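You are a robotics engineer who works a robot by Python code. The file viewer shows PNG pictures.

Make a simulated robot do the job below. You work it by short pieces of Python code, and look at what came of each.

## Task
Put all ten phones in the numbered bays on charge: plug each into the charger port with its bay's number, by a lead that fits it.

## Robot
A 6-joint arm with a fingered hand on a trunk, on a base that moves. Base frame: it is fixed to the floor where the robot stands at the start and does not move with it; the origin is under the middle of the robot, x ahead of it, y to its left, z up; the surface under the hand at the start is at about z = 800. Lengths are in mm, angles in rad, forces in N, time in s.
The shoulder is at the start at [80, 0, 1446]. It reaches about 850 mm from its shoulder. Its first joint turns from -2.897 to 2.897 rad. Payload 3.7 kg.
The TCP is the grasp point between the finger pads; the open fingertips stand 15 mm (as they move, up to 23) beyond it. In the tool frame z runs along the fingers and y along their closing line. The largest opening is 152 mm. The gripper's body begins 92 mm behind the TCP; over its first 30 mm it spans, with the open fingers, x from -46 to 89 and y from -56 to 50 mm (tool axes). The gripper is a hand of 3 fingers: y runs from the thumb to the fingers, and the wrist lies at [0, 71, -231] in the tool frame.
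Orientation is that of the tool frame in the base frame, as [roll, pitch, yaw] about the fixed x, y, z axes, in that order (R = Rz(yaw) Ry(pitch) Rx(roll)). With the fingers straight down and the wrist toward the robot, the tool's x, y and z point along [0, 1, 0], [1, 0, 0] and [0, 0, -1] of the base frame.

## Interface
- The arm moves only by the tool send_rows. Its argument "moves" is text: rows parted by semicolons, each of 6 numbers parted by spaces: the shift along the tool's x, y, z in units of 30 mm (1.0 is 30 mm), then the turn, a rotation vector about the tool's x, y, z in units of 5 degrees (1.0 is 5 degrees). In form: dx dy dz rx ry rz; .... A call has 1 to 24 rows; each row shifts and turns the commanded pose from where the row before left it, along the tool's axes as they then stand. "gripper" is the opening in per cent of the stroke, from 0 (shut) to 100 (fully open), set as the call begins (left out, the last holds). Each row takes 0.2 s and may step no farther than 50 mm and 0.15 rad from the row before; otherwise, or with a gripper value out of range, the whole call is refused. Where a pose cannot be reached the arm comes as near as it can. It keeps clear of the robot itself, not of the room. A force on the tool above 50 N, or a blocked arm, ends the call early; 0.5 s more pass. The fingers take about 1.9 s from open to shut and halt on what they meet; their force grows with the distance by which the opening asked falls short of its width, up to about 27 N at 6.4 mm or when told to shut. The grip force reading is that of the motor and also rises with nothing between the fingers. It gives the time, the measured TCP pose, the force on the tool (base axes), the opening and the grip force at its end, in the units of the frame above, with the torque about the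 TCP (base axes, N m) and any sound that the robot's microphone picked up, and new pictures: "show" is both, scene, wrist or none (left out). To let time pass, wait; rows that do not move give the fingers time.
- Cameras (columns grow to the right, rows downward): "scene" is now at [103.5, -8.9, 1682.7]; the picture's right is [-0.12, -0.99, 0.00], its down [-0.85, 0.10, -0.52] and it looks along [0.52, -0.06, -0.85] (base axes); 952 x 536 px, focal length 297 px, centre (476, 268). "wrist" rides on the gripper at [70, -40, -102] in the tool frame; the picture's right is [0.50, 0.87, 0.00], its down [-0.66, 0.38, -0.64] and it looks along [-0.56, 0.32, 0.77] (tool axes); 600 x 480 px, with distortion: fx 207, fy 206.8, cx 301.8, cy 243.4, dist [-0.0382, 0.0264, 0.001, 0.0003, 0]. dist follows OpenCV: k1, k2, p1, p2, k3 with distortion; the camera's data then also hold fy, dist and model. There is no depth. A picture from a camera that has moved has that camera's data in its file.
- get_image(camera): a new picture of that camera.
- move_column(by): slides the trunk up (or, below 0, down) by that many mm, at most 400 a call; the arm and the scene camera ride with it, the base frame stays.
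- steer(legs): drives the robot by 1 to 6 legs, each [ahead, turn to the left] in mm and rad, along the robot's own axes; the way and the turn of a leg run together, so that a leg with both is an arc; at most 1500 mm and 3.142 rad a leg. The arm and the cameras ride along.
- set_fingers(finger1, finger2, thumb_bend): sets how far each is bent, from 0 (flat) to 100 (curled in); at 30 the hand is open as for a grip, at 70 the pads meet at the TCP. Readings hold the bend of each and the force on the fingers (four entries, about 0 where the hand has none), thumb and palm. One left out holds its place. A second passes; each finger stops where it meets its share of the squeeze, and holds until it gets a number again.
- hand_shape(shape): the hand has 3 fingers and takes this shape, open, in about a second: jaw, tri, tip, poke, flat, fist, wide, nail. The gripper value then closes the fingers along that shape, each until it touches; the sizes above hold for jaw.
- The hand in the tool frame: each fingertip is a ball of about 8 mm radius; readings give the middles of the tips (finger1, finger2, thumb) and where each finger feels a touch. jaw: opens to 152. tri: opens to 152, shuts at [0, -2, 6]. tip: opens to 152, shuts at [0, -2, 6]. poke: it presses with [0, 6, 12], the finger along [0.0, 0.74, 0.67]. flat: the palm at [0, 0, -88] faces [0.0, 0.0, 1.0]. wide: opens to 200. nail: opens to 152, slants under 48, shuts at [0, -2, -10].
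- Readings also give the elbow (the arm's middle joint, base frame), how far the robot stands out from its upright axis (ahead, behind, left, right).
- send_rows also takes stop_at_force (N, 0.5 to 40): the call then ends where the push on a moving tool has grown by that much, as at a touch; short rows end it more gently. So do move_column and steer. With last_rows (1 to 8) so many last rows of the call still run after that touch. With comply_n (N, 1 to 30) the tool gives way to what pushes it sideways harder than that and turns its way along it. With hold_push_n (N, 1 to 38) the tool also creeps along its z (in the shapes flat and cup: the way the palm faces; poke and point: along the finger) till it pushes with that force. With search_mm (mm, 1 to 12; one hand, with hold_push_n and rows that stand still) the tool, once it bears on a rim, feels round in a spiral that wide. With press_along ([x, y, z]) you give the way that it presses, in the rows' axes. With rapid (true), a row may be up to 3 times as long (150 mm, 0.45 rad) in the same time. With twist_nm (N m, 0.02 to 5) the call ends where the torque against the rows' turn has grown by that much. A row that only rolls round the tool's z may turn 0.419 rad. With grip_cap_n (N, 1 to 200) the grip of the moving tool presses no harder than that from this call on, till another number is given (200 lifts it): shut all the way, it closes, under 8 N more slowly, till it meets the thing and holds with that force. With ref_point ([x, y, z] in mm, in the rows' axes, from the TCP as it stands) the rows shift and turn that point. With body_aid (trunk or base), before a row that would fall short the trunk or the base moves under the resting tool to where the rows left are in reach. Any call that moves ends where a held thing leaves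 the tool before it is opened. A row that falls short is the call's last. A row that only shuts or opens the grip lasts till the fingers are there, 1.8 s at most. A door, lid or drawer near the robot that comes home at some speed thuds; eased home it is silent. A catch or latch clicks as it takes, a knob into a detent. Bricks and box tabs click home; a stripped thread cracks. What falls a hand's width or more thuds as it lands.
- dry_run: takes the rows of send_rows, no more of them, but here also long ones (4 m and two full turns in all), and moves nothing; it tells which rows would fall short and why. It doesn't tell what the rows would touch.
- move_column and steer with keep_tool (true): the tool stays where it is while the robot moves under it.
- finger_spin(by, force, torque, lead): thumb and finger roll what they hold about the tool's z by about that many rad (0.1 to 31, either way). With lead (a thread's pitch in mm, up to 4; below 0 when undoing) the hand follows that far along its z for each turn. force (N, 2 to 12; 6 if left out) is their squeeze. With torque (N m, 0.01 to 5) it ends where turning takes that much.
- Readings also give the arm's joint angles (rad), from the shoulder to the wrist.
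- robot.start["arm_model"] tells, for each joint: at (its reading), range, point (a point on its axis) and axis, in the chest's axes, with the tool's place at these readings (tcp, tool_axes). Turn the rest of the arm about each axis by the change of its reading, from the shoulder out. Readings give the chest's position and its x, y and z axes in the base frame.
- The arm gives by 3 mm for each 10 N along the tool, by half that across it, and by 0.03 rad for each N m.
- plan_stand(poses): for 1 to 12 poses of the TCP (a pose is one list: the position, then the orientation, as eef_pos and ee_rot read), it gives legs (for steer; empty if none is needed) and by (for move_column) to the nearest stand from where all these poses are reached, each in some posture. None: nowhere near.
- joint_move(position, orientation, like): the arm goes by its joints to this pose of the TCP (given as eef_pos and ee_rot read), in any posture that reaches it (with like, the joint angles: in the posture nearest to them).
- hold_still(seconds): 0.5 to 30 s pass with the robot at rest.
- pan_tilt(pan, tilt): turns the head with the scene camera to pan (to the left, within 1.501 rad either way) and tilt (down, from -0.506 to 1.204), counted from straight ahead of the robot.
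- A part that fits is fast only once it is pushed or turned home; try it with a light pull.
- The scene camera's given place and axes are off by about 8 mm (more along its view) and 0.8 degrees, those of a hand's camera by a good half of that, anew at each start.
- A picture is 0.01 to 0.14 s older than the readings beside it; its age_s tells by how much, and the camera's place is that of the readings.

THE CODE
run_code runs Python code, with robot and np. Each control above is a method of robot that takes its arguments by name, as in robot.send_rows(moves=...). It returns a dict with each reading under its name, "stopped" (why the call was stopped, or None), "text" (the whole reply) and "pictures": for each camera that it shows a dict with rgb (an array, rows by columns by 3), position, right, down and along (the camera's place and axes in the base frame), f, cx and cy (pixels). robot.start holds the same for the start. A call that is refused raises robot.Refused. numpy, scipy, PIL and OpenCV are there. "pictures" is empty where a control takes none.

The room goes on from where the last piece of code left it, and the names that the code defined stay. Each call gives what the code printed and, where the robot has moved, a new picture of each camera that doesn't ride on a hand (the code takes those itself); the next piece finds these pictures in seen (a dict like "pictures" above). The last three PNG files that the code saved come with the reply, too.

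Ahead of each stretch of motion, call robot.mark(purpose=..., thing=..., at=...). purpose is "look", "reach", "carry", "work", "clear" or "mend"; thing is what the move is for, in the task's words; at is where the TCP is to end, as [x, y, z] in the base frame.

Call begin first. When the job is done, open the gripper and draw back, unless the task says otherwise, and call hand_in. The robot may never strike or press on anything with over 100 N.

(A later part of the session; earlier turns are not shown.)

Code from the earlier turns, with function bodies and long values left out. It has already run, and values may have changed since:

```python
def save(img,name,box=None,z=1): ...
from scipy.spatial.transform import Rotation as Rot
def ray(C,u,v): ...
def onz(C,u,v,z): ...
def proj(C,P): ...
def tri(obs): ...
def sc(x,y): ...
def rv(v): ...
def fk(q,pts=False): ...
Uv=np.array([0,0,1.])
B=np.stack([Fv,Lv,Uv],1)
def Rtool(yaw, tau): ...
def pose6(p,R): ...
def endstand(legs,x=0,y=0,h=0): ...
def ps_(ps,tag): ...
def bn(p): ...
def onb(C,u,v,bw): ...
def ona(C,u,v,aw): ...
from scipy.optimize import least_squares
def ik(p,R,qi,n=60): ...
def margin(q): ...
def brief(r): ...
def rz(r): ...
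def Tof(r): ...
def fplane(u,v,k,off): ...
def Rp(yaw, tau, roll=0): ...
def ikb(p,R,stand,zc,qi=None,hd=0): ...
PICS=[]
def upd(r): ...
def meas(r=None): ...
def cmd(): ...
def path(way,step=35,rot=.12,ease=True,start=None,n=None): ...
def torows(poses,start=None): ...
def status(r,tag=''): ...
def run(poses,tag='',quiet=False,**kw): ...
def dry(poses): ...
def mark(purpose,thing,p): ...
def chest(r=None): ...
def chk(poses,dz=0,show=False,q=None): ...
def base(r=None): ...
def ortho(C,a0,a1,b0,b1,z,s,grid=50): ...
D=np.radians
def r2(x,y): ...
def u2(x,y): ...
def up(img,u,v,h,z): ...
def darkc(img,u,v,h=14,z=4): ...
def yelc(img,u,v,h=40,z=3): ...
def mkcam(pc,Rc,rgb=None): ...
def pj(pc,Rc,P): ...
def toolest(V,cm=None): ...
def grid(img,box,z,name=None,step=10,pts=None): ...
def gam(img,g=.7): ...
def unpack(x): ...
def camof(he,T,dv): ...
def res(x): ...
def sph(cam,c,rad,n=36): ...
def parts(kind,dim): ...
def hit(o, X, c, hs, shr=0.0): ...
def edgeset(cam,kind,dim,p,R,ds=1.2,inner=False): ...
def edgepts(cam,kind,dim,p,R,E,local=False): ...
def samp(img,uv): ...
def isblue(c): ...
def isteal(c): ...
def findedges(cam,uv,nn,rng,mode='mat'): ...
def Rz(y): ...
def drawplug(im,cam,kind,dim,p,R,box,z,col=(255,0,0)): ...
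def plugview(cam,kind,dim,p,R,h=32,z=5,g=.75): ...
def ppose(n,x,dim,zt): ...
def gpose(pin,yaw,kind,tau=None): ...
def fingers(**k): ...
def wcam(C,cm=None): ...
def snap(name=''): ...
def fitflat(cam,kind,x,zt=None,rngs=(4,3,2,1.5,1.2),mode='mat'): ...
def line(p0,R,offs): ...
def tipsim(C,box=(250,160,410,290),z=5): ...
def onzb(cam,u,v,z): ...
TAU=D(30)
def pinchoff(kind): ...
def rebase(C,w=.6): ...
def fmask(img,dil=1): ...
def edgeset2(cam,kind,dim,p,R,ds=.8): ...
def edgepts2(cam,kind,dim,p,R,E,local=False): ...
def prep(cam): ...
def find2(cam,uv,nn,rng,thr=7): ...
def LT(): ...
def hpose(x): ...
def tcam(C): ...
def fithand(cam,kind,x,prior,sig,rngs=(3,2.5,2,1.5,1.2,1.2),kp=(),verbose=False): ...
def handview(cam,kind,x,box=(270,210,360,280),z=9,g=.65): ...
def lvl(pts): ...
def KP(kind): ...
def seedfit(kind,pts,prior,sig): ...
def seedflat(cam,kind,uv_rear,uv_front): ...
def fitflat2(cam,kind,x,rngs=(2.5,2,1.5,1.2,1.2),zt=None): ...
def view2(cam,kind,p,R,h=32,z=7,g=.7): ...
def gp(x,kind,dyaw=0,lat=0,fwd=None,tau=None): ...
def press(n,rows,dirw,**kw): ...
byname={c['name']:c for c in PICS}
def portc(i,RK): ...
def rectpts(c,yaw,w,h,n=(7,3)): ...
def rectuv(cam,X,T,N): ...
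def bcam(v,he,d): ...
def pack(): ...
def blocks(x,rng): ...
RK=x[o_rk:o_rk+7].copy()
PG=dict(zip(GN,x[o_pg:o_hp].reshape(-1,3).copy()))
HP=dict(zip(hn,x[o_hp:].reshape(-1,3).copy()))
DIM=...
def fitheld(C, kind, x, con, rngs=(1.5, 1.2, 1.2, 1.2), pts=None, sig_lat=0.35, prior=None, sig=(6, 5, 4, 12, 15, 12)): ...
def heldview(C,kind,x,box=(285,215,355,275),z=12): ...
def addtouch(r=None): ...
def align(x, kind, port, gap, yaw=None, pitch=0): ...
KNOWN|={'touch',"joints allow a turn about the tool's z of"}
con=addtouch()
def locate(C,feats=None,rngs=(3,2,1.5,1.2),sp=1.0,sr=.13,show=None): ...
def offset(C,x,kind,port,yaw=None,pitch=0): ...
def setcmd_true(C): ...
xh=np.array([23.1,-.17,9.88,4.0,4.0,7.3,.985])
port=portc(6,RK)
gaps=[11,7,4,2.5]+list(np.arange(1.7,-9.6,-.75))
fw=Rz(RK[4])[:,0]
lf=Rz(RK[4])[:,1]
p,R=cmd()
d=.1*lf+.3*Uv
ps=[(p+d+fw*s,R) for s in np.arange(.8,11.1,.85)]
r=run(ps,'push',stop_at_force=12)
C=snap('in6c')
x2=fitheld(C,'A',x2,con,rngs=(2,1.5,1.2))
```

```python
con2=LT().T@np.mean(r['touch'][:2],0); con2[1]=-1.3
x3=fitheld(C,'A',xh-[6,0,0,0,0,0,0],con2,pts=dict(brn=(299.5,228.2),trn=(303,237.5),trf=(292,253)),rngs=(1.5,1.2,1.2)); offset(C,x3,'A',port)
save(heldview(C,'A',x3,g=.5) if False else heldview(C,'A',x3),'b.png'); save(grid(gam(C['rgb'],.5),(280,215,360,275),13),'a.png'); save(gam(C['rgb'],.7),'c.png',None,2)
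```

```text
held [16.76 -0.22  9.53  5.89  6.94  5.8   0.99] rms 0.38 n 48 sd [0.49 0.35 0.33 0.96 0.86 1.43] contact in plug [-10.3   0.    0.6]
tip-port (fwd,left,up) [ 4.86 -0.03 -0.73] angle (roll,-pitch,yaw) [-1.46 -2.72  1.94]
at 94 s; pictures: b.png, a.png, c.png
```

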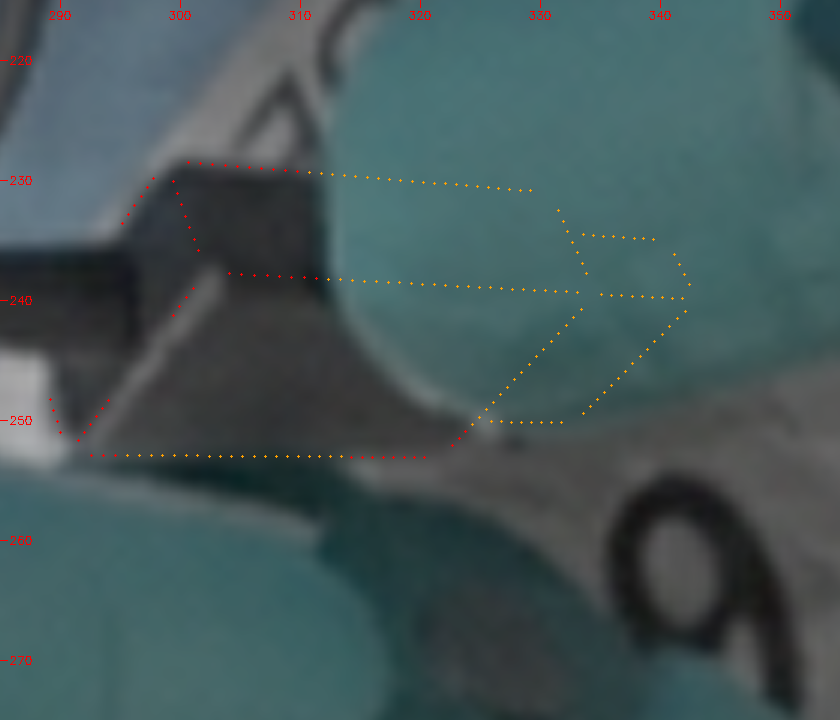

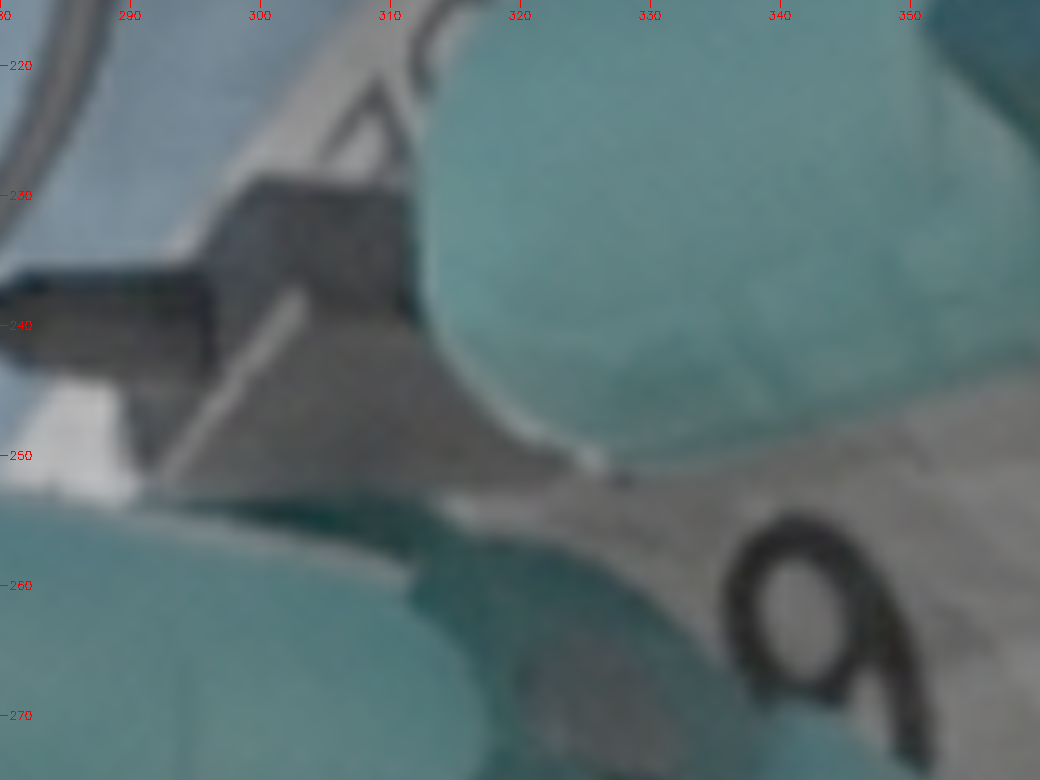

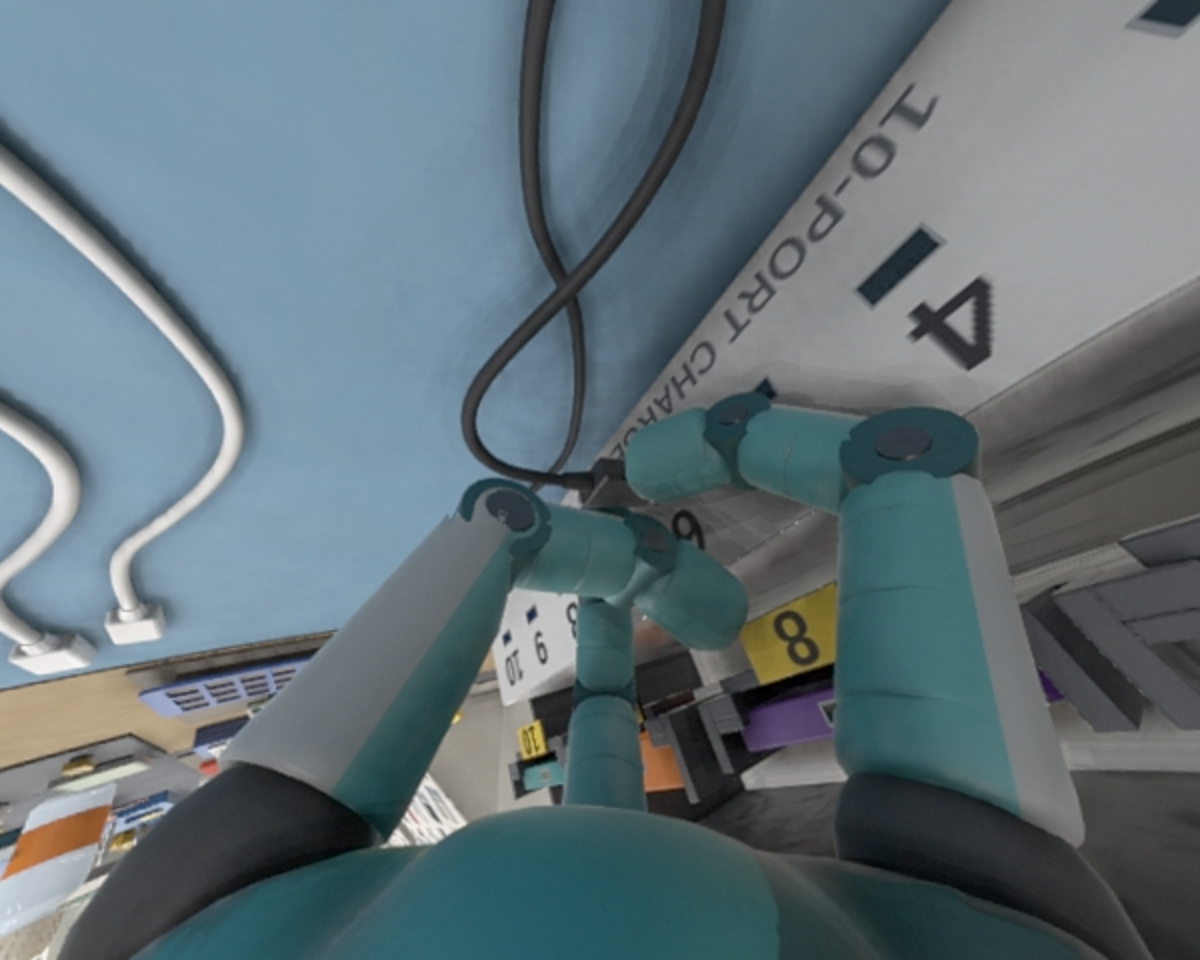

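```python
p,R=cmd()
r=run([(p-2.0*fw,R),(p-2.0*fw,R),(p-2.0*fw,R)],'ease',grip_cap_n=2); print(lvl(r['fingertips'][:2]),r['bend'],r.get('touch'),r['finger_force'])
C=snap('ease'); save(grid(gam(C['rgb'],.55),(280,215,360,275),10),'a.png')
```

```text
{'mean force': [-3.69, 2.8, -0.51]}
ease t 94.4 stop None p [727.18 408.75 827.3 ] err [ 0.15 -0.22  0.31] rerr [ 0.26  0.39 -0.06] F [-3.76 -1.27 -0.5 ] ff [8.5, 9.7, 0.0, 0.0, 0.0, 0.0] zc 1447.4
[array([-0.1, 13.4, 14.4]), array([  3.4, -16.4,  12.6])] [73.0, 70.0, 100.0] [[6.6, 9.2, -5.9], [-9.1, 10.1, -2.1], None] 8.8
at 94 s; pictures: scene, a.png
```

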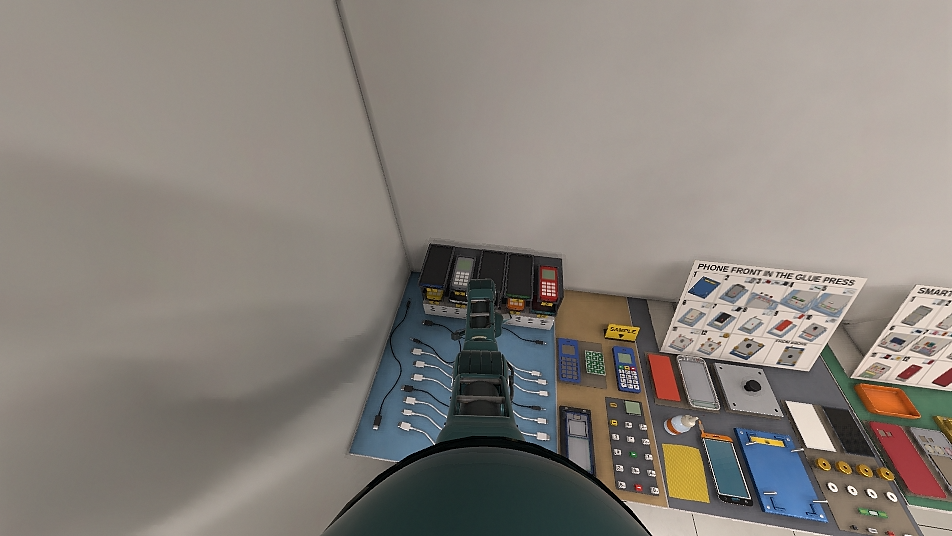

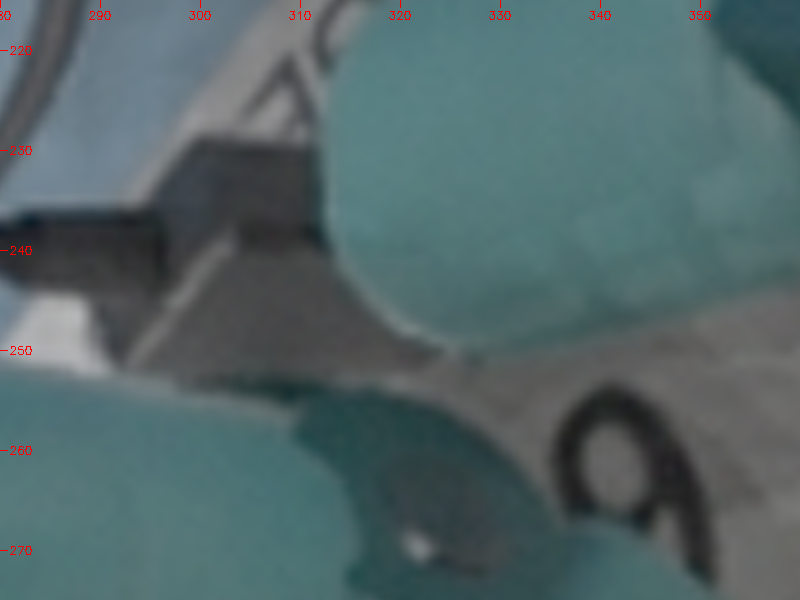

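```python
r=upd(robot.hold_still(seconds=0.5)); print(r['t'],lvl(r['fingertips']),r['bend'],r.get('touch'),r['finger forces'],B.T@np.array(r['contact_force']))
C=snap('ease2'); save(grid(gam(C['rgb'],.55),(260,205,380,320),8),'a.png')
```

```text
94.9 [array([-0.1, 13.4, 14.4]), array([  3.4, -16.4,  12.6]), array([ 5. ,  0.1, 48.7])] [73.0, 70.0, 99.0] [[6.1, 9.3, -7.0], [-9.0, 9.6, -1.7], None] [8.3, 9.8, 0.1, 0.0, 0.1, 0.1] [-3.93 -0.5  -0.2 ]
at 95 s; pictures: scene, a.png
```

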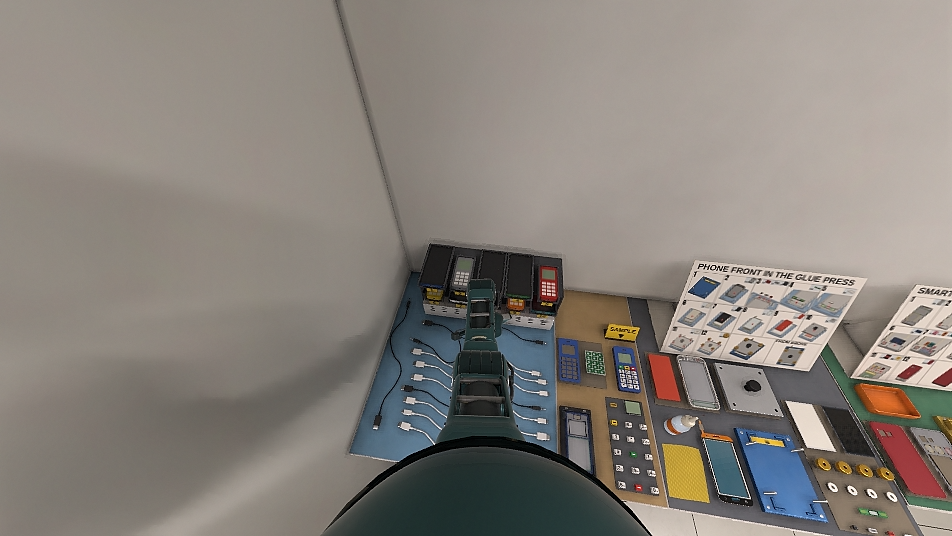

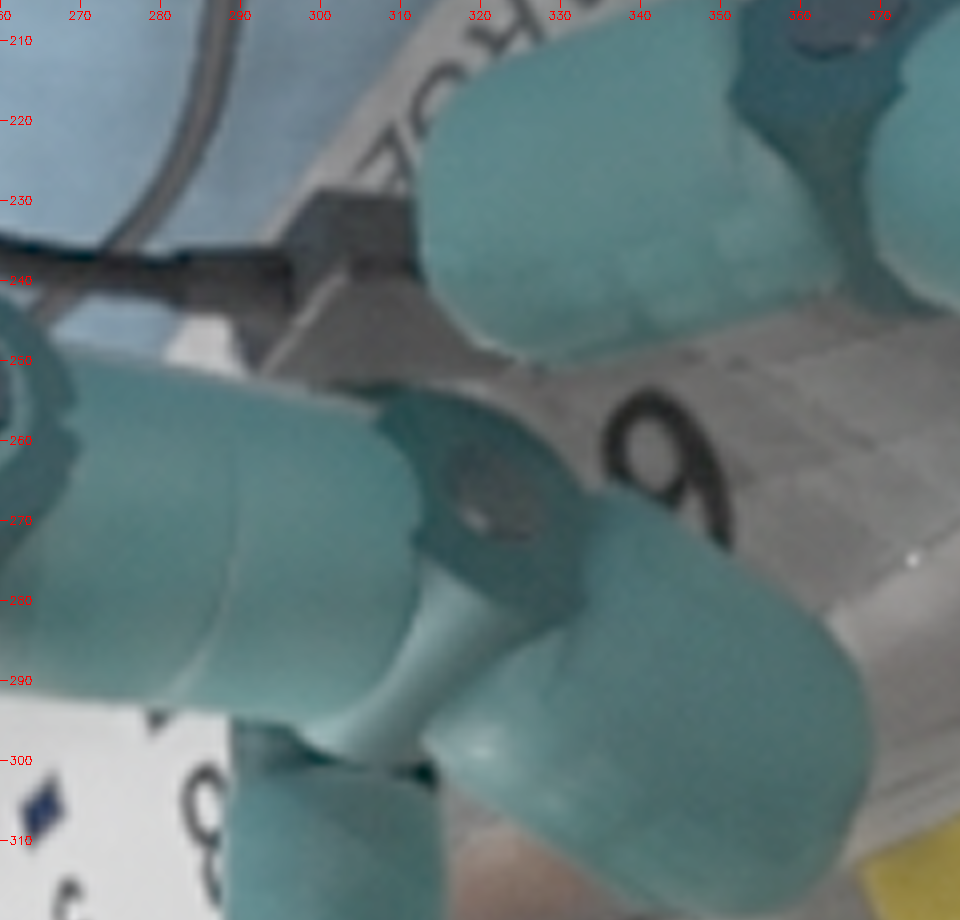

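```python
p,R=cmd()
r=run([(p-1.3*fw,R)],'unload'); p,R=cmd(); PHALF=(p.copy(),R.copy())
def letgo(g=17,side=0,extra=()):
    p,R=cmd(); f=R[:,1].copy(); f[2]=0; f/=np.linalg.norm(f)
    ps=[(p-f*b+Uv*u,R) for b,u in((0,.1),(.4,.8),(5,7),(9,17),(11,25),(12,29))]+list(extra)
    return run(ps,'let go',gripper=g,grip_cap_n=200)
mark('clear','plug half in port 6',p-12*fw+[0,0,29])
r=letgo(); print(rz(r))
r=fingers(thumb_bend=100); r=upd(robot.hold_still(seconds=0.5))
C=snap('rel6'); locate(C); cam=C['cam']
def socketfit(C,kind,port,x0=(4.,0,0),yaw=None,rngs=(2.5,2,1.5,1.2),pitch=0):
    # plug hanging in a socket: gap of its front face, yaw and pitch (deg) about the mouth; small sideways play
    cam=C['cam']; Rw=Rz(RK[4] if yaw is None else yaw)@rv([0,-pitch,0]); x=np.r_[x0,0,0,0.]
    def pose(y):
        R=Rw@Rot.from_euler('ZYX',[y[1],-y[2],y[5]],degrees=True).as_matrix(); return port+Rw@[0,y[3],y[4]]-R[:,0]*y[0],R
    for rng in rngs:
        p,R=pose(x); E=edgeset2(cam,kind,DIM[kind],p,R); uv,nn=edgepts2(cam,kind,DIM[kind],p,R,E); tg,w=find2(cam,uv,nn,rng); m=(w>0)&(E[:,0]==0)
        f=lambda y: np.r_[((edgepts2(cam,kind,DIM[kind],*pose(y),E[m])[0]-tg[m])*nn[m]).sum(1)*w[m]/.6,(y-np.r_[x0,0,0,0])/[5,5,6,.3,.3,4 if kind!='B' else 15]]
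        so=least_squares(f,x,loss='soft_l1'); x=so.x
    print('in socket: gap,yaw,pitch,dy,dz,roll',x,'rms',np.sqrt(np.mean(so.fun**2)).round(2),m.sum()); return x,pose(x)
xs,PS=socketfit(C,'A',port); save(view2(cam,'A',*PS,h=45,z=10,g=.55),'a.png')
```

```text
unload t 95.4 stop None p [726.33 408.14 828.4 ] err [ 0.6  -0.85  1.41] rerr [ 0.25  0.28 -0.1 ] F [-2.91 -0.66 -1.3 ] ff [7.9, 8.9, 0.0, 0.0, 0.0, 0.1] zc 1446.0
let go t 97.0 stop None p [715.05 409.4  857.8 ] err [1.31 0.28 1.81] rerr [ 0.25  0.28 -0.1 ] F [-0.01 -0.5   0.1 ] ff [0.1, 0.0, 0.0, 0.1, 0.0, 0.0] zc 1446.2
[(24.7, -10.2), (22.0, -10.5), (20.0, -9.6)]
fingers None [69.0, 69.0, 100.0] [(22.3, -9.8), (22.0, -10.5), (-29.6, -39.9)] [0.0, 0.0, 0.0, 0.1, 0.0, 0.1]
locate [ 0.34 -0.15 -0.69  0.13  0.   -0.11] sd [0.17 0.12 0.16] rms 0.29 [('P3', 6), ('P4', 24), ('P5', 24), ('P7', 24), ('P10', 12)]
in socket: gap,yaw,pitch,dy,dz,roll [ 4.66 -0.4  -0.57  0.1  -0.18  3.8 ] rms 0.56 97
at 99 s; pictures: scene, a.png
```

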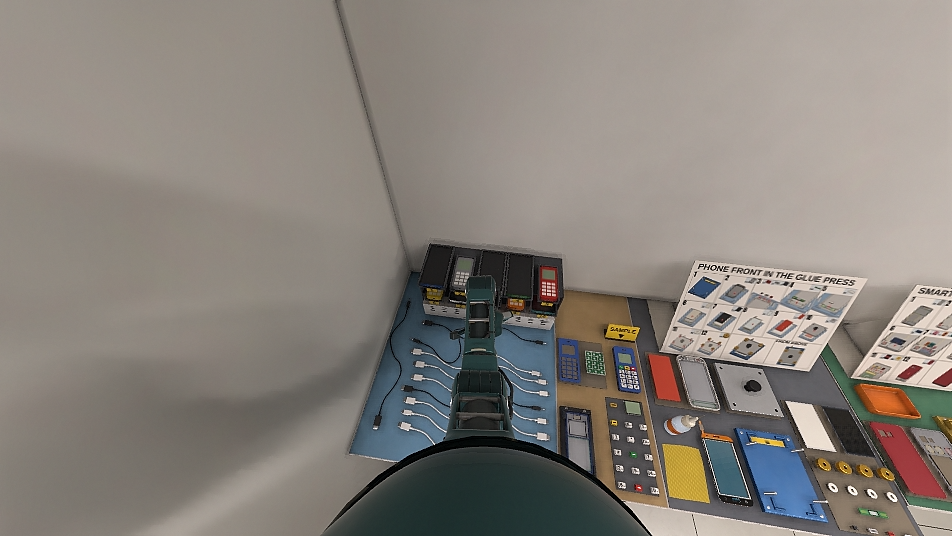

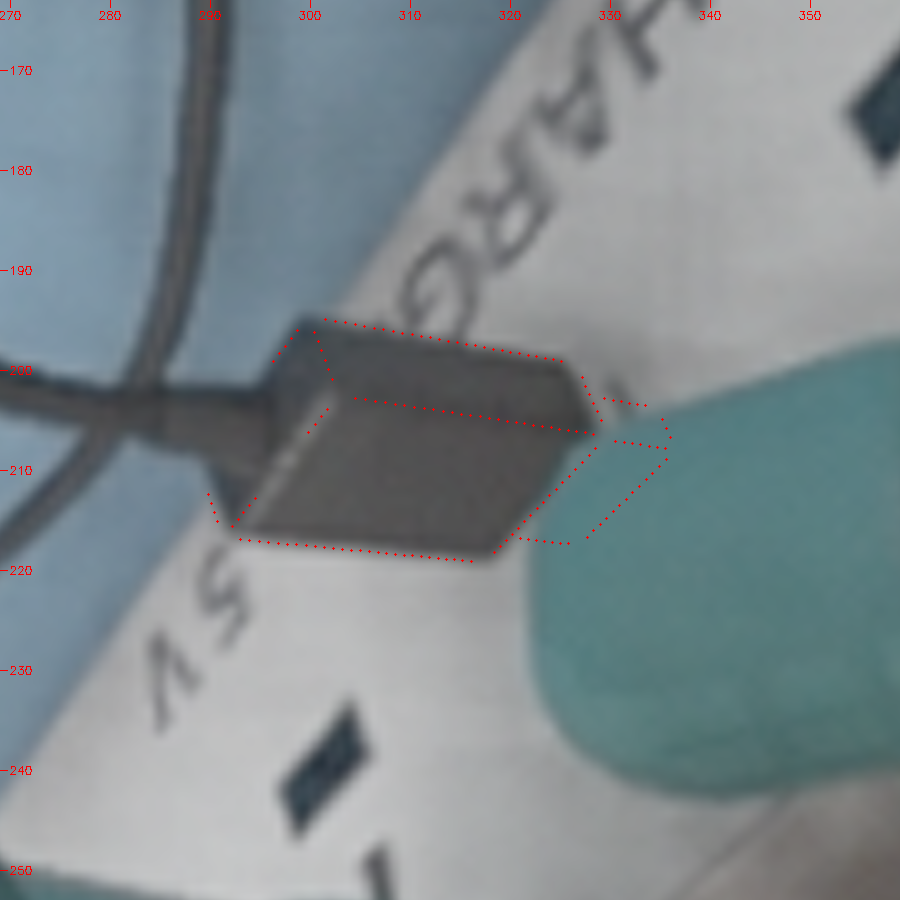

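```python
setcmd_true(C)
def padpose(PS,kind,back=None,yaw=None,tau=None):
    back={'A':16,'C':14.5,'B':13.5}[kind] if back is None else back
    R=Rp(RK[4] if yaw is None else yaw,TAU if tau is None else tau); rho=(DIM[kind][1]/2+6.8)/.866
    return PS[0]-PS[1][:,0]*back-R@np.array([0,rho/2,7.3]),R
G=padpose(PS,'A'); print(G[0],cmd()[0])
mark('reach','plug half in port 6',G[0])
r=fingers(finger1=62,finger2=62)
ps=path([(G[0]+[-1,0,9],G[1]),G],step=7); r=run(ps,'down'); print(rz(r))
C=snap('pad0'); locate(C); print(C['T'][0]-G[0]); xs,PS2=socketfit(C,'A',port,x0=xs[:3]); save(view2(C['cam'],'A',*PS2,h=45,z=10,g=.55),'a.png')
```

```text
[716.32 408.82 838.19] [715.42 409.24 856.6 ]
fingers None [66.0, 65.0, 100.0] [(18.2, 2.7), (20.2, 3.5), (-28.6, -41.5)] [0.0, 0.0, 0.0, 0.1, 0.1, 0.0]
down t 101.4 stop None p [716.45 411.22 838.8 ] err [0.14 2.4  0.61] rerr [-0.11  0.29 -0.18] F [-0.04 -0.22  0.4 ] ff [0.0, 0.1, 0.0, 0.0, 0.0, 0.1] zc 1446.2
[(24.1, 5.9), (24.0, 5.5), (-29.4, -40.4)]
locate [ 0.08  0.02 -0.82 -0.06  0.    0.02] sd [0.16 0.12 0.13] rms 0.49 [('P3', 21), ('P4', 24), ('P5', 11), ('P6', 11), ('P9', 24), ('P10', 24)]
[ 0.21  1.67 -0.52]
in socket: gap,yaw,pitch,dy,dz,roll [ 2.97  2.83  1.6  -0.14 -1.01 -0.05] rms 0.58 103
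at 101 s; pictures: scene, a.png
```

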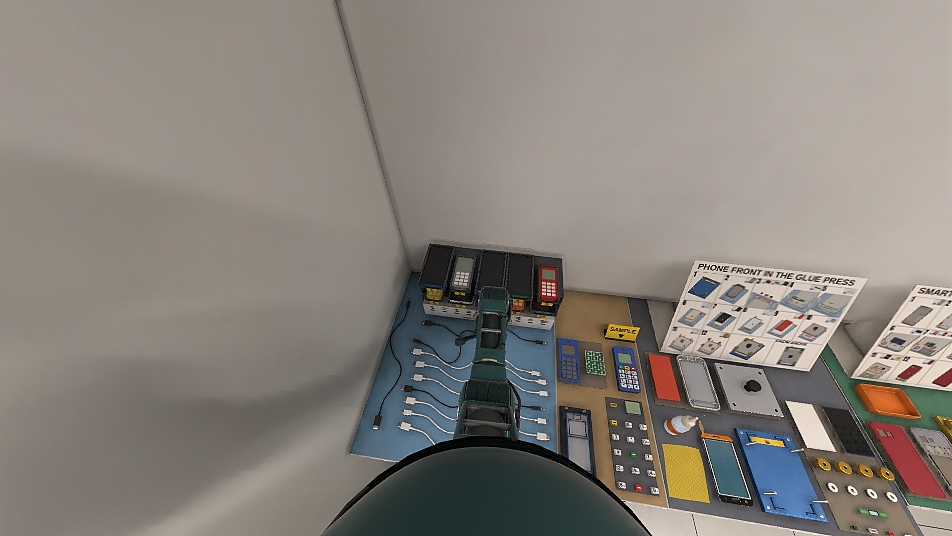

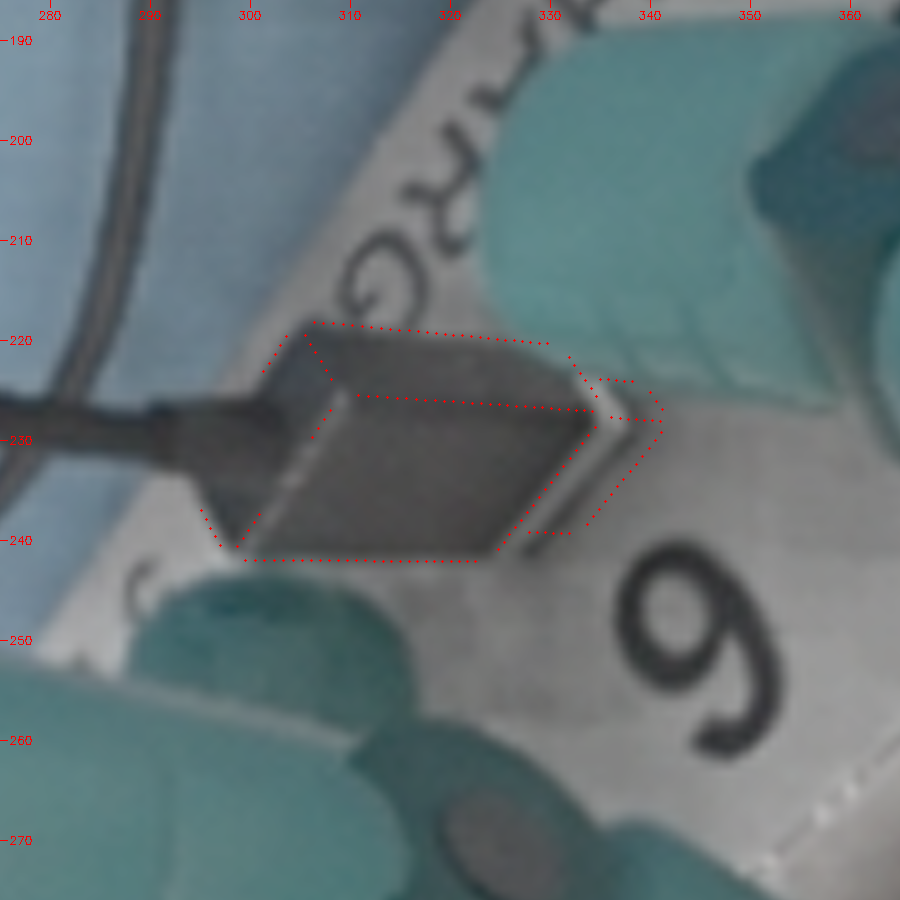

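```python
setcmd_true(C); p,R=cmd()
r=run([(p-1.9*lf+.3*Uv,R)],'centre')
r=fingers(finger1=70,finger2=70); status(r); print(lvl(r['fingertips'][:2]),lvl(r.get('touch',[])),r['torque'])
C=snap('pad1'); C['cmd']=None; locate(C); xs,PS2=socketfit(C,'A',port,x0=xs[:3]); save(view2(C['cam'],'A',*PS2,h=45,z=10,g=.55),'a.png')
```

```text
centre t 101.9 stop None p [717.22 409.11 837.5 ] err [ 0.71  0.52 -0.47] rerr [-0.01  0.12 -0.1 ] F [-0.72  0.05  0.6 ] ff [0.0, 0.0, 0.1, 0.1, 0.0, 0.1] zc 1446.2
fingers None [65.0, 64.0, 100.0] [(15.2, 10.5), (16.1, 10.9), (-29.4, -40.4)] [8.2, 8.2, 0.0, 0.1, 0.0, 0.0]
 t 103.1 stop None p [716.06 407.61 837.6 ] err [-0.45 -0.98 -0.37] rerr [-0.06  0.06 -0.04] F [-2.43 -0.52  1.6 ] ff [8.2, 8.2, 0.0, 0.1, 0.0, 0.0] zc 1446.2
[array([12.1, 13. , -5.1]), array([ 11.9, -14.3,  -5.7])] [array([11.3,  7.9, -4.2]), array([12.6, -8.6, -4.8])] [-0.04, 0.02, -0.04]
locate [ 0.25  0.68  0.12  0.02 -0.    0.02] sd [0.16 0.12 0.12] rms 0.36 [('P3', 17), ('P4', 24), ('P5', 24), ('P6', 7), ('P9', 24), ('P10', 24)]
in socket: gap,yaw,pitch,dy,dz,roll [ 1.27  1.18  4.02  0.49 -0.44  4.91] rms 0.61 30
at 103 s; pictures: scene, a.png
```

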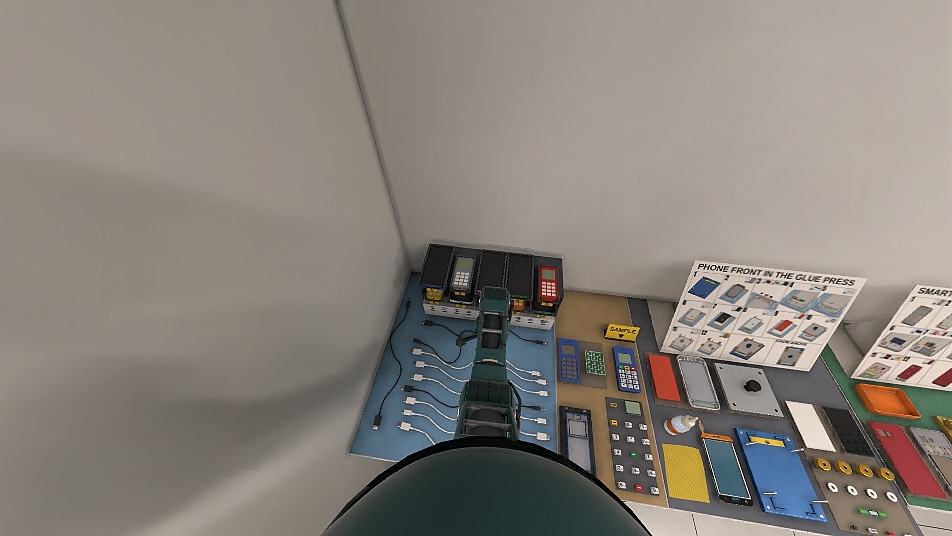

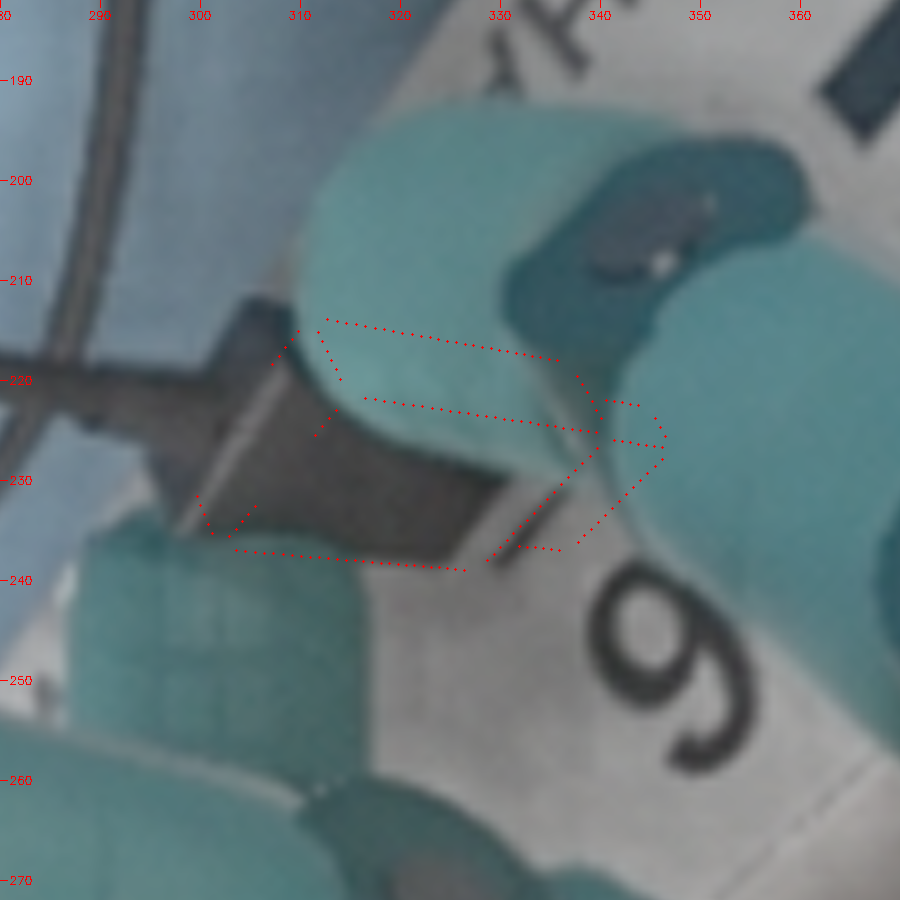

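```python
p,R=cmd(); mark('work','plug into charger port 6',p+5*fw+[0,0,3])
d=np.array([0,0,3.0])
ps=[(p+.5*d,R),(p+d,R)]+[(p+d+fw*s,R) for s in np.arange(.8,9.7,.8)]
r=run(ps,'push',stop_at_force=13); print(r['text'])
C=snap('pad2'); C['cmd']=None; locate(C); xs,PS2=socketfit(C,'A',port,x0=(0,0,0)); save(view2(C['cam'],'A',*PS2,h=45,z=10,g=.55),'a.png')
```

```text
push t 106.1 stop None p [717.14 406.39 841.4 ] err [-8.97 -2.1   0.43] rerr [0.   0.81 0.13] F [-11.4   -0.03   1.  ] ff [12.1, 10.5, 0.0, 0.0, 0.1, 0.0] zc 1446.9
t: 106.1
eef_pos: [760.1, -318.9, 841.4]
ee_rot: [2.635, 0.002, 0.649]
contact_force: [-7.0, 9.0, 1.0]
torque: [0.02, 0.05, -0.01]
gripper_width: 41.0
finger_force: 11.1
shape: fingers
bend: [65.0, 64.0, 100.0]
finger forces: [12.1, 10.5, 0.0, 0.0, 0.1, 0.0]
fingertips: [[13.3, 6.7, 9.8], [-14.3, 7.4, 10.9], [-0.3, 29.4, -40.4]]
touch: [[7.2, 8.3, 9.7], [-9.0, 8.6, 11.1], -]
joint angles: [-0.002, 0.407, 0.0, 1.021, 0.002, -1.62, 0.031]
elbow: [572.2, -81.6, 1149.3]
joints allow a turn about the tool's z of: [2.967, -2.967]
trunk travel left (down, up): [-807.0, 33.0]
robot x, y, heading: [417.8, 112.1, -0.89]
stands out: [575.0, 268.0, 304.0, 304.0]
chest position: [416.6, 113.7, 1446.9]
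chest axes: [[0.6263, -0.7796, 0.002], [0.7796, 0.6263, -0.0001], [-0.0012, 0.0016, 1.0]]
head pan, tilt: [0.098, 0.902]
locate [ 0.63  0.54 -0.32 -0.02  0.    0.04] sd [0.16 0.12 0.13] rms 0.28 [('P3', 13), ('P4', 24), ('P5', 24), ('P9', 24), ('P10', 24)]
in socket: gap,yaw,pitch,dy,dz,roll [-0.44  4.7   1.55  0.13 -0.11  4.88] rms 0.73 23
at 106 s; pictures: scene, a.png
```

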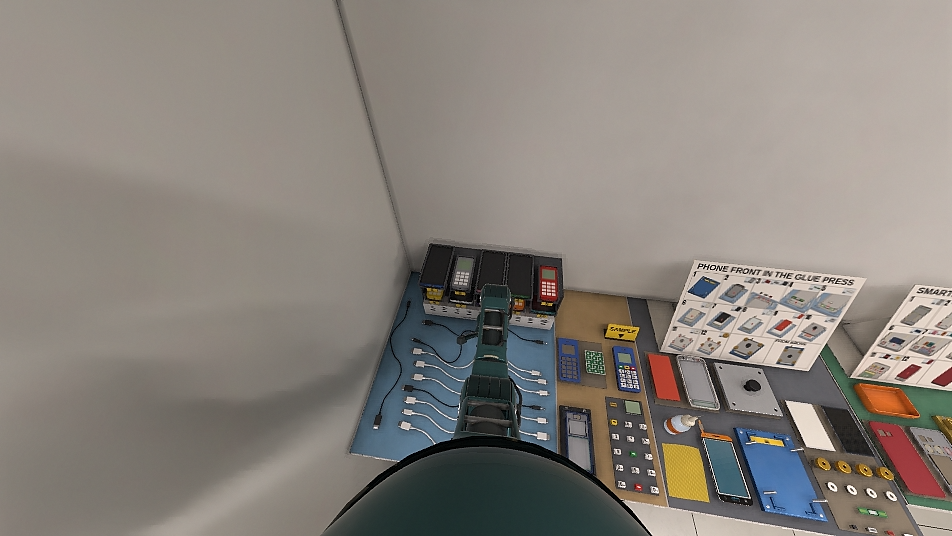

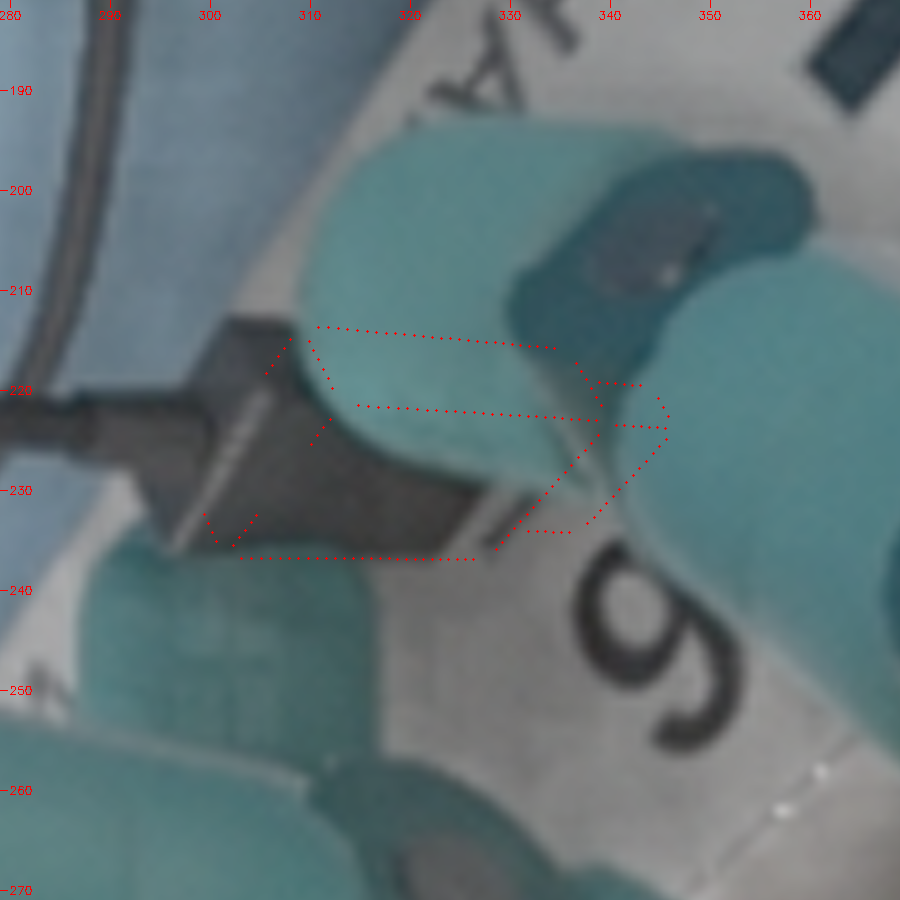

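```python
p,R=cmd()
ps=[(p+fw*s+lf*.12*s,R) for s in np.arange(.8,6.5,.8)]
r=run(ps,'push',stop_at_force=9); print({k:r[k] for k in r if k not in KNOWN},lvl(r['fingertips'][:2]),lvl(r.get('touch',[])))
C=snap('pad3'); C['cmd']=None; locate(C); print(C['T'][0]); save(np.hstack([grid(gam(c['rgb'],.55),(280,195,360,265),10) for c in (byname.get('x',PICS[-2]),C)]),'a.png')
```

```text
{'heard': 'snap'}
push t 108.0 stop None p [723.31 407.18 839.  ] err [-9.2  -2.02 -1.97] rerr [0.   0.86 0.13] F [-13.26   1.15   1.8 ] ff [14.0, 11.5, 0.1, 0.0, 0.0, 0.0] zc 1445.8
{'heard': 'snap'} [array([10.7, 13.3, -5.1]), array([ 11.9, -14.3,  -5.7])] [array([11.3,  7.1, -5.7]), array([12.1, -8.7, -5.7])]
locate [-0.08  0.37  0.99  0.04 -0.    0.  ] sd [0.15 0.12 0.13] rms 0.31 [('P3', 11), ('P4', 24), ('P5', 24), ('P9', 24), ('P10', 24)]
[722.93 407.65 840.81]
at 108 s; pictures: scene, a.png
```

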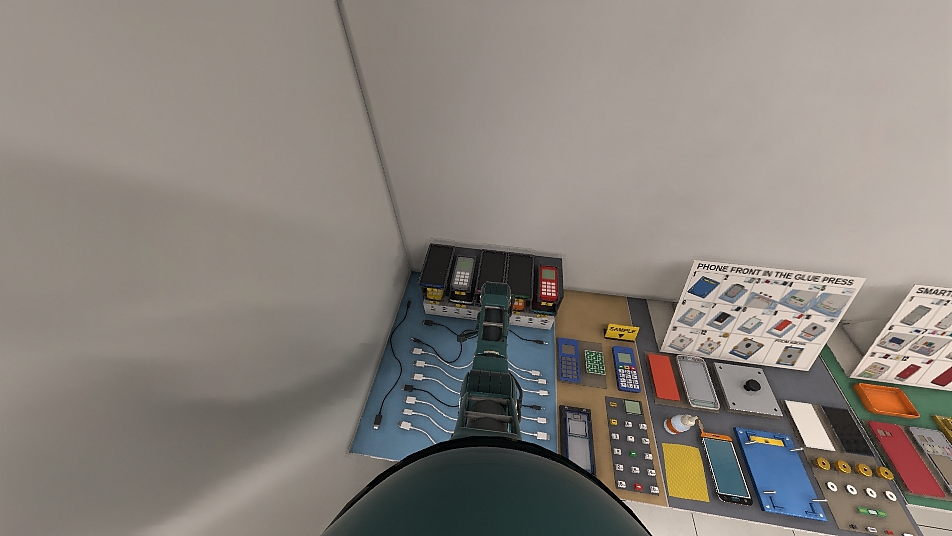

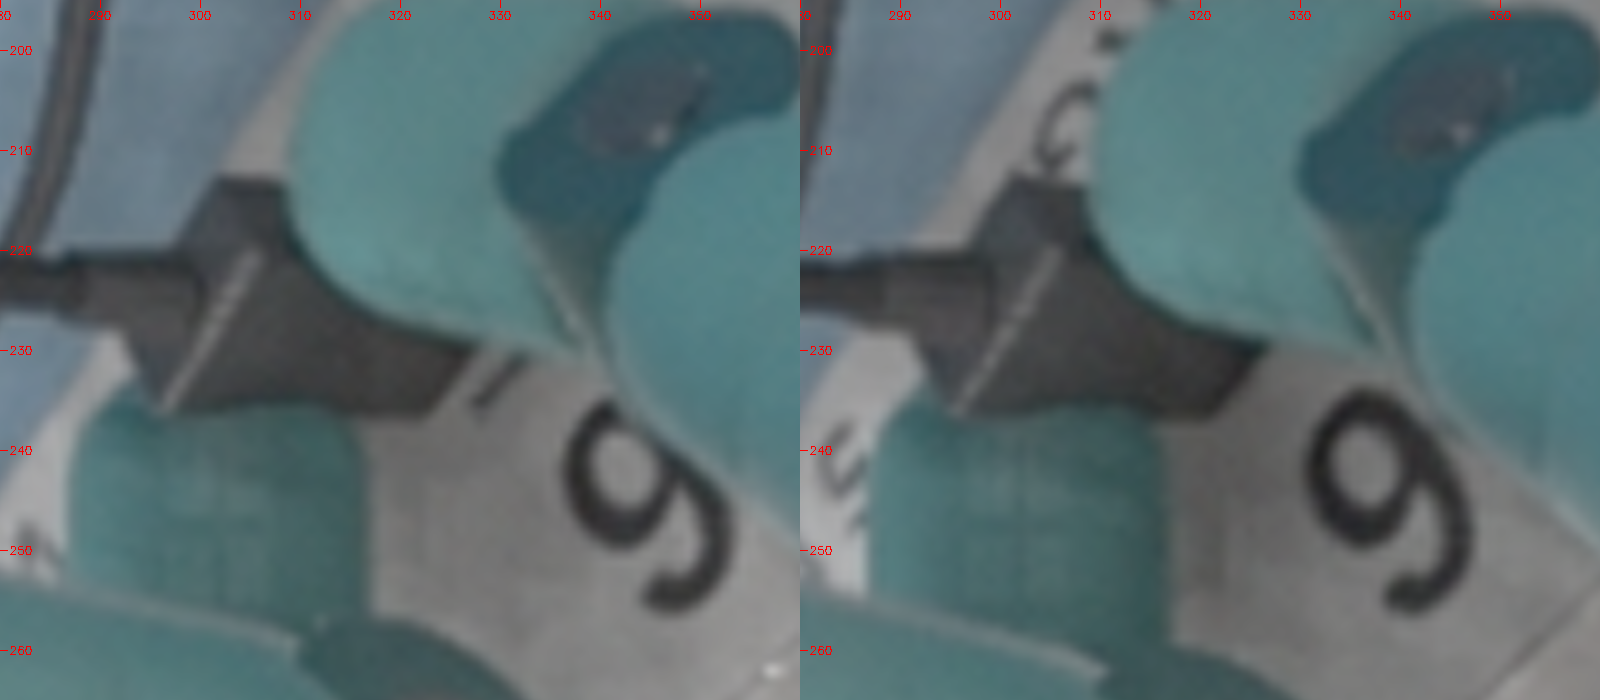

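```python
p,R=cmd(); pe=C['T'][0]-3.2*fw; pe[2]=p[2]-.5
mark('work','light pull on plug in port 6',pe)
r=run(path([(pe,R)],step=4),'pull'); print({k:r[k] for k in r if k not in KNOWN})
C=snap('pull6'); C['cmd']=None; locate(C); print(C['T'][0])
mark('clear','plug in port 6',pe)
r=fingers(finger1=61,finger2=61)
C2=snap('open6'); locate(C2); xs,PS2=socketfit(C2,'A',port,x0=(0,0,0)); print(C2['T'][0]-cmd()[0])
save(np.hstack([view2(C['cam'],'A',*PS2,h=40,z=9,g=.55),view2(C2['cam'],'A',*PS2,h=40,z=9,g=.55)]),'a.png')
```

```text
pull t 109.1 stop None p [719.67 406.72 839.6 ] err [-0.07 -0.96 -0.87] rerr [-0.01  0.06  0.01] F [0.32 0.26 1.1 ] ff [8.6, 7.6, 0.1, 0.0, 0.1, 0.0] zc 1446.3
{}
locate [ 0.58 -0.05  0.77  0.04 -0.    0.05] sd [0.16 0.12 0.13] rms 0.37 [('P3', 11), ('P4', 24), ('P5', 24), ('P9', 24), ('P10', 24)]
[721.07 407.45 840.94]
fingers None [61.0, 61.0, 100.0] [(23.1, 5.8), (24.9, 6.8), (-29.4, -40.4)] [0.0, 0.1, 0.0, 0.0, 0.0, 0.0]
locate [ 0.59 -0.56 -0.75  0.    0.    0.02] sd [0.16 0.13 0.12] rms 0.3 [('P3', 11), ('P4', 24), ('P5', 19), ('P6', 8), ('P9', 24), ('P10', 24)]
in socket: gap,yaw,pitch,dy,dz,roll [-0.12  1.73 -0.69 -0.18 -0.42  0.06] rms 0.58 96
[ 0.12 -0.75 -0.65]
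at 110 s; pictures: scene, a.png
```

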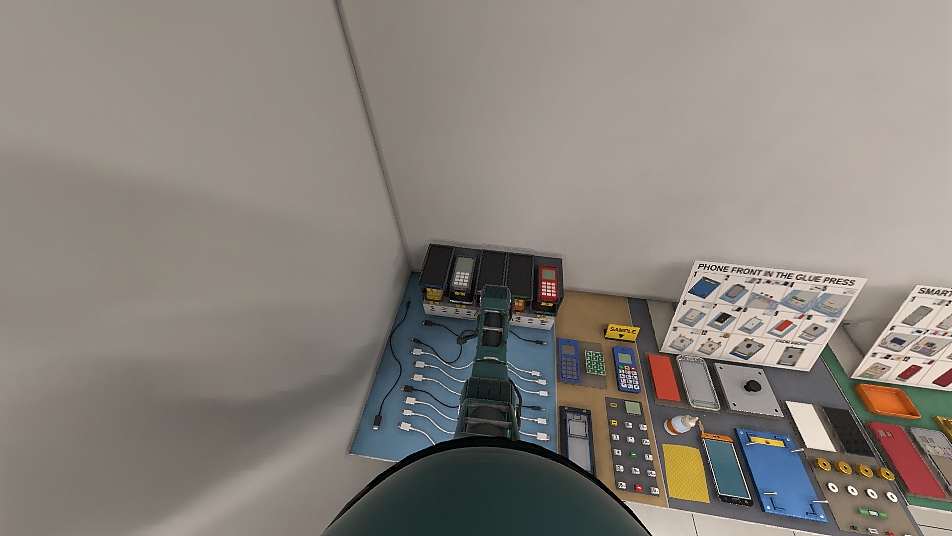

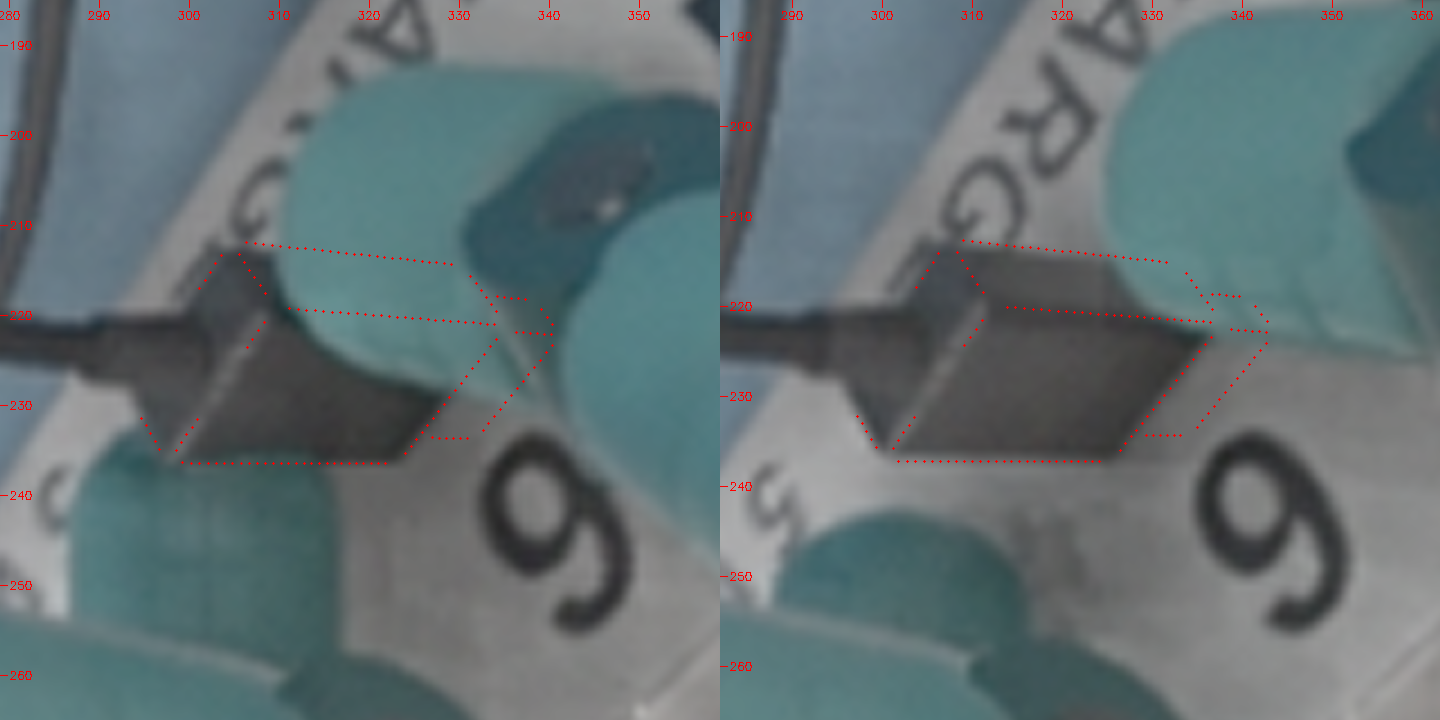

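```python
DONE={'P6':'lead8'}
st,hd=base(); print(st,hd)
tests={n:gp(PG[n],n[0]) for n in ('A7','A6','A5','A4','A3','A2','A1','A9','C1','C7','B8')}
for i in (1,3,5,10): tests['P%d'%i]=(portc(i,RK)-[22,0,8],Rp(0,TAU)); tests['P%dup'%i]=(portc(i,RK)-[40,0,-30],Rp(0,D(25)))
for n in ('H6','H8','H10','H1','H3','H5'): tests[n+'up']=(HP[n]-[40,0,-25],Rp(0,D(27)))
for k,(p,R) in tests.items():
    ok=[]
    for zc in range(1260,1481,20):
        q,e=ikb(p,R,st,zc,hd=D(hd))
        if e<1e-3 and margin(q)>.04 and q[3]>.3: ok.append(zc)
    print(k,(ok[0],ok[-1]) if ok else None,end='; ')
S3=robot.get_image(camera='scene')['pictures']['scene']
# scene-camera correction from known plug positions
save(ortho(S3,340,800,190,760,807,2),'a.png')
```

```text
[166.8  399.13] 1.3067562333567293
A7 (1300, 1480); A6 (1320, 1480); A5 (1320, 1480); A4 (1340, 1480); A3 (1340, 1480); A2 (1320, 1480); A1 (1340, 1480); A9 (1260, 1380); C1 (1320, 1480); C7 (1300, 1480); B8 (1280, 1440); P1 (1320, 1440); P1up (1380, 1480); P3 (1340, 1460); P3up (1400, 1480); P5 (1360, 1480); P5up (1420, 1480); P10 (1340, 1460); P10up (1400, 1480); H6up (1440, 1480); H8up (1480, 1480); H10up (1460, 1480); H1up None; H3up None; H5up None;
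at 110 s; pictures: a.png
```

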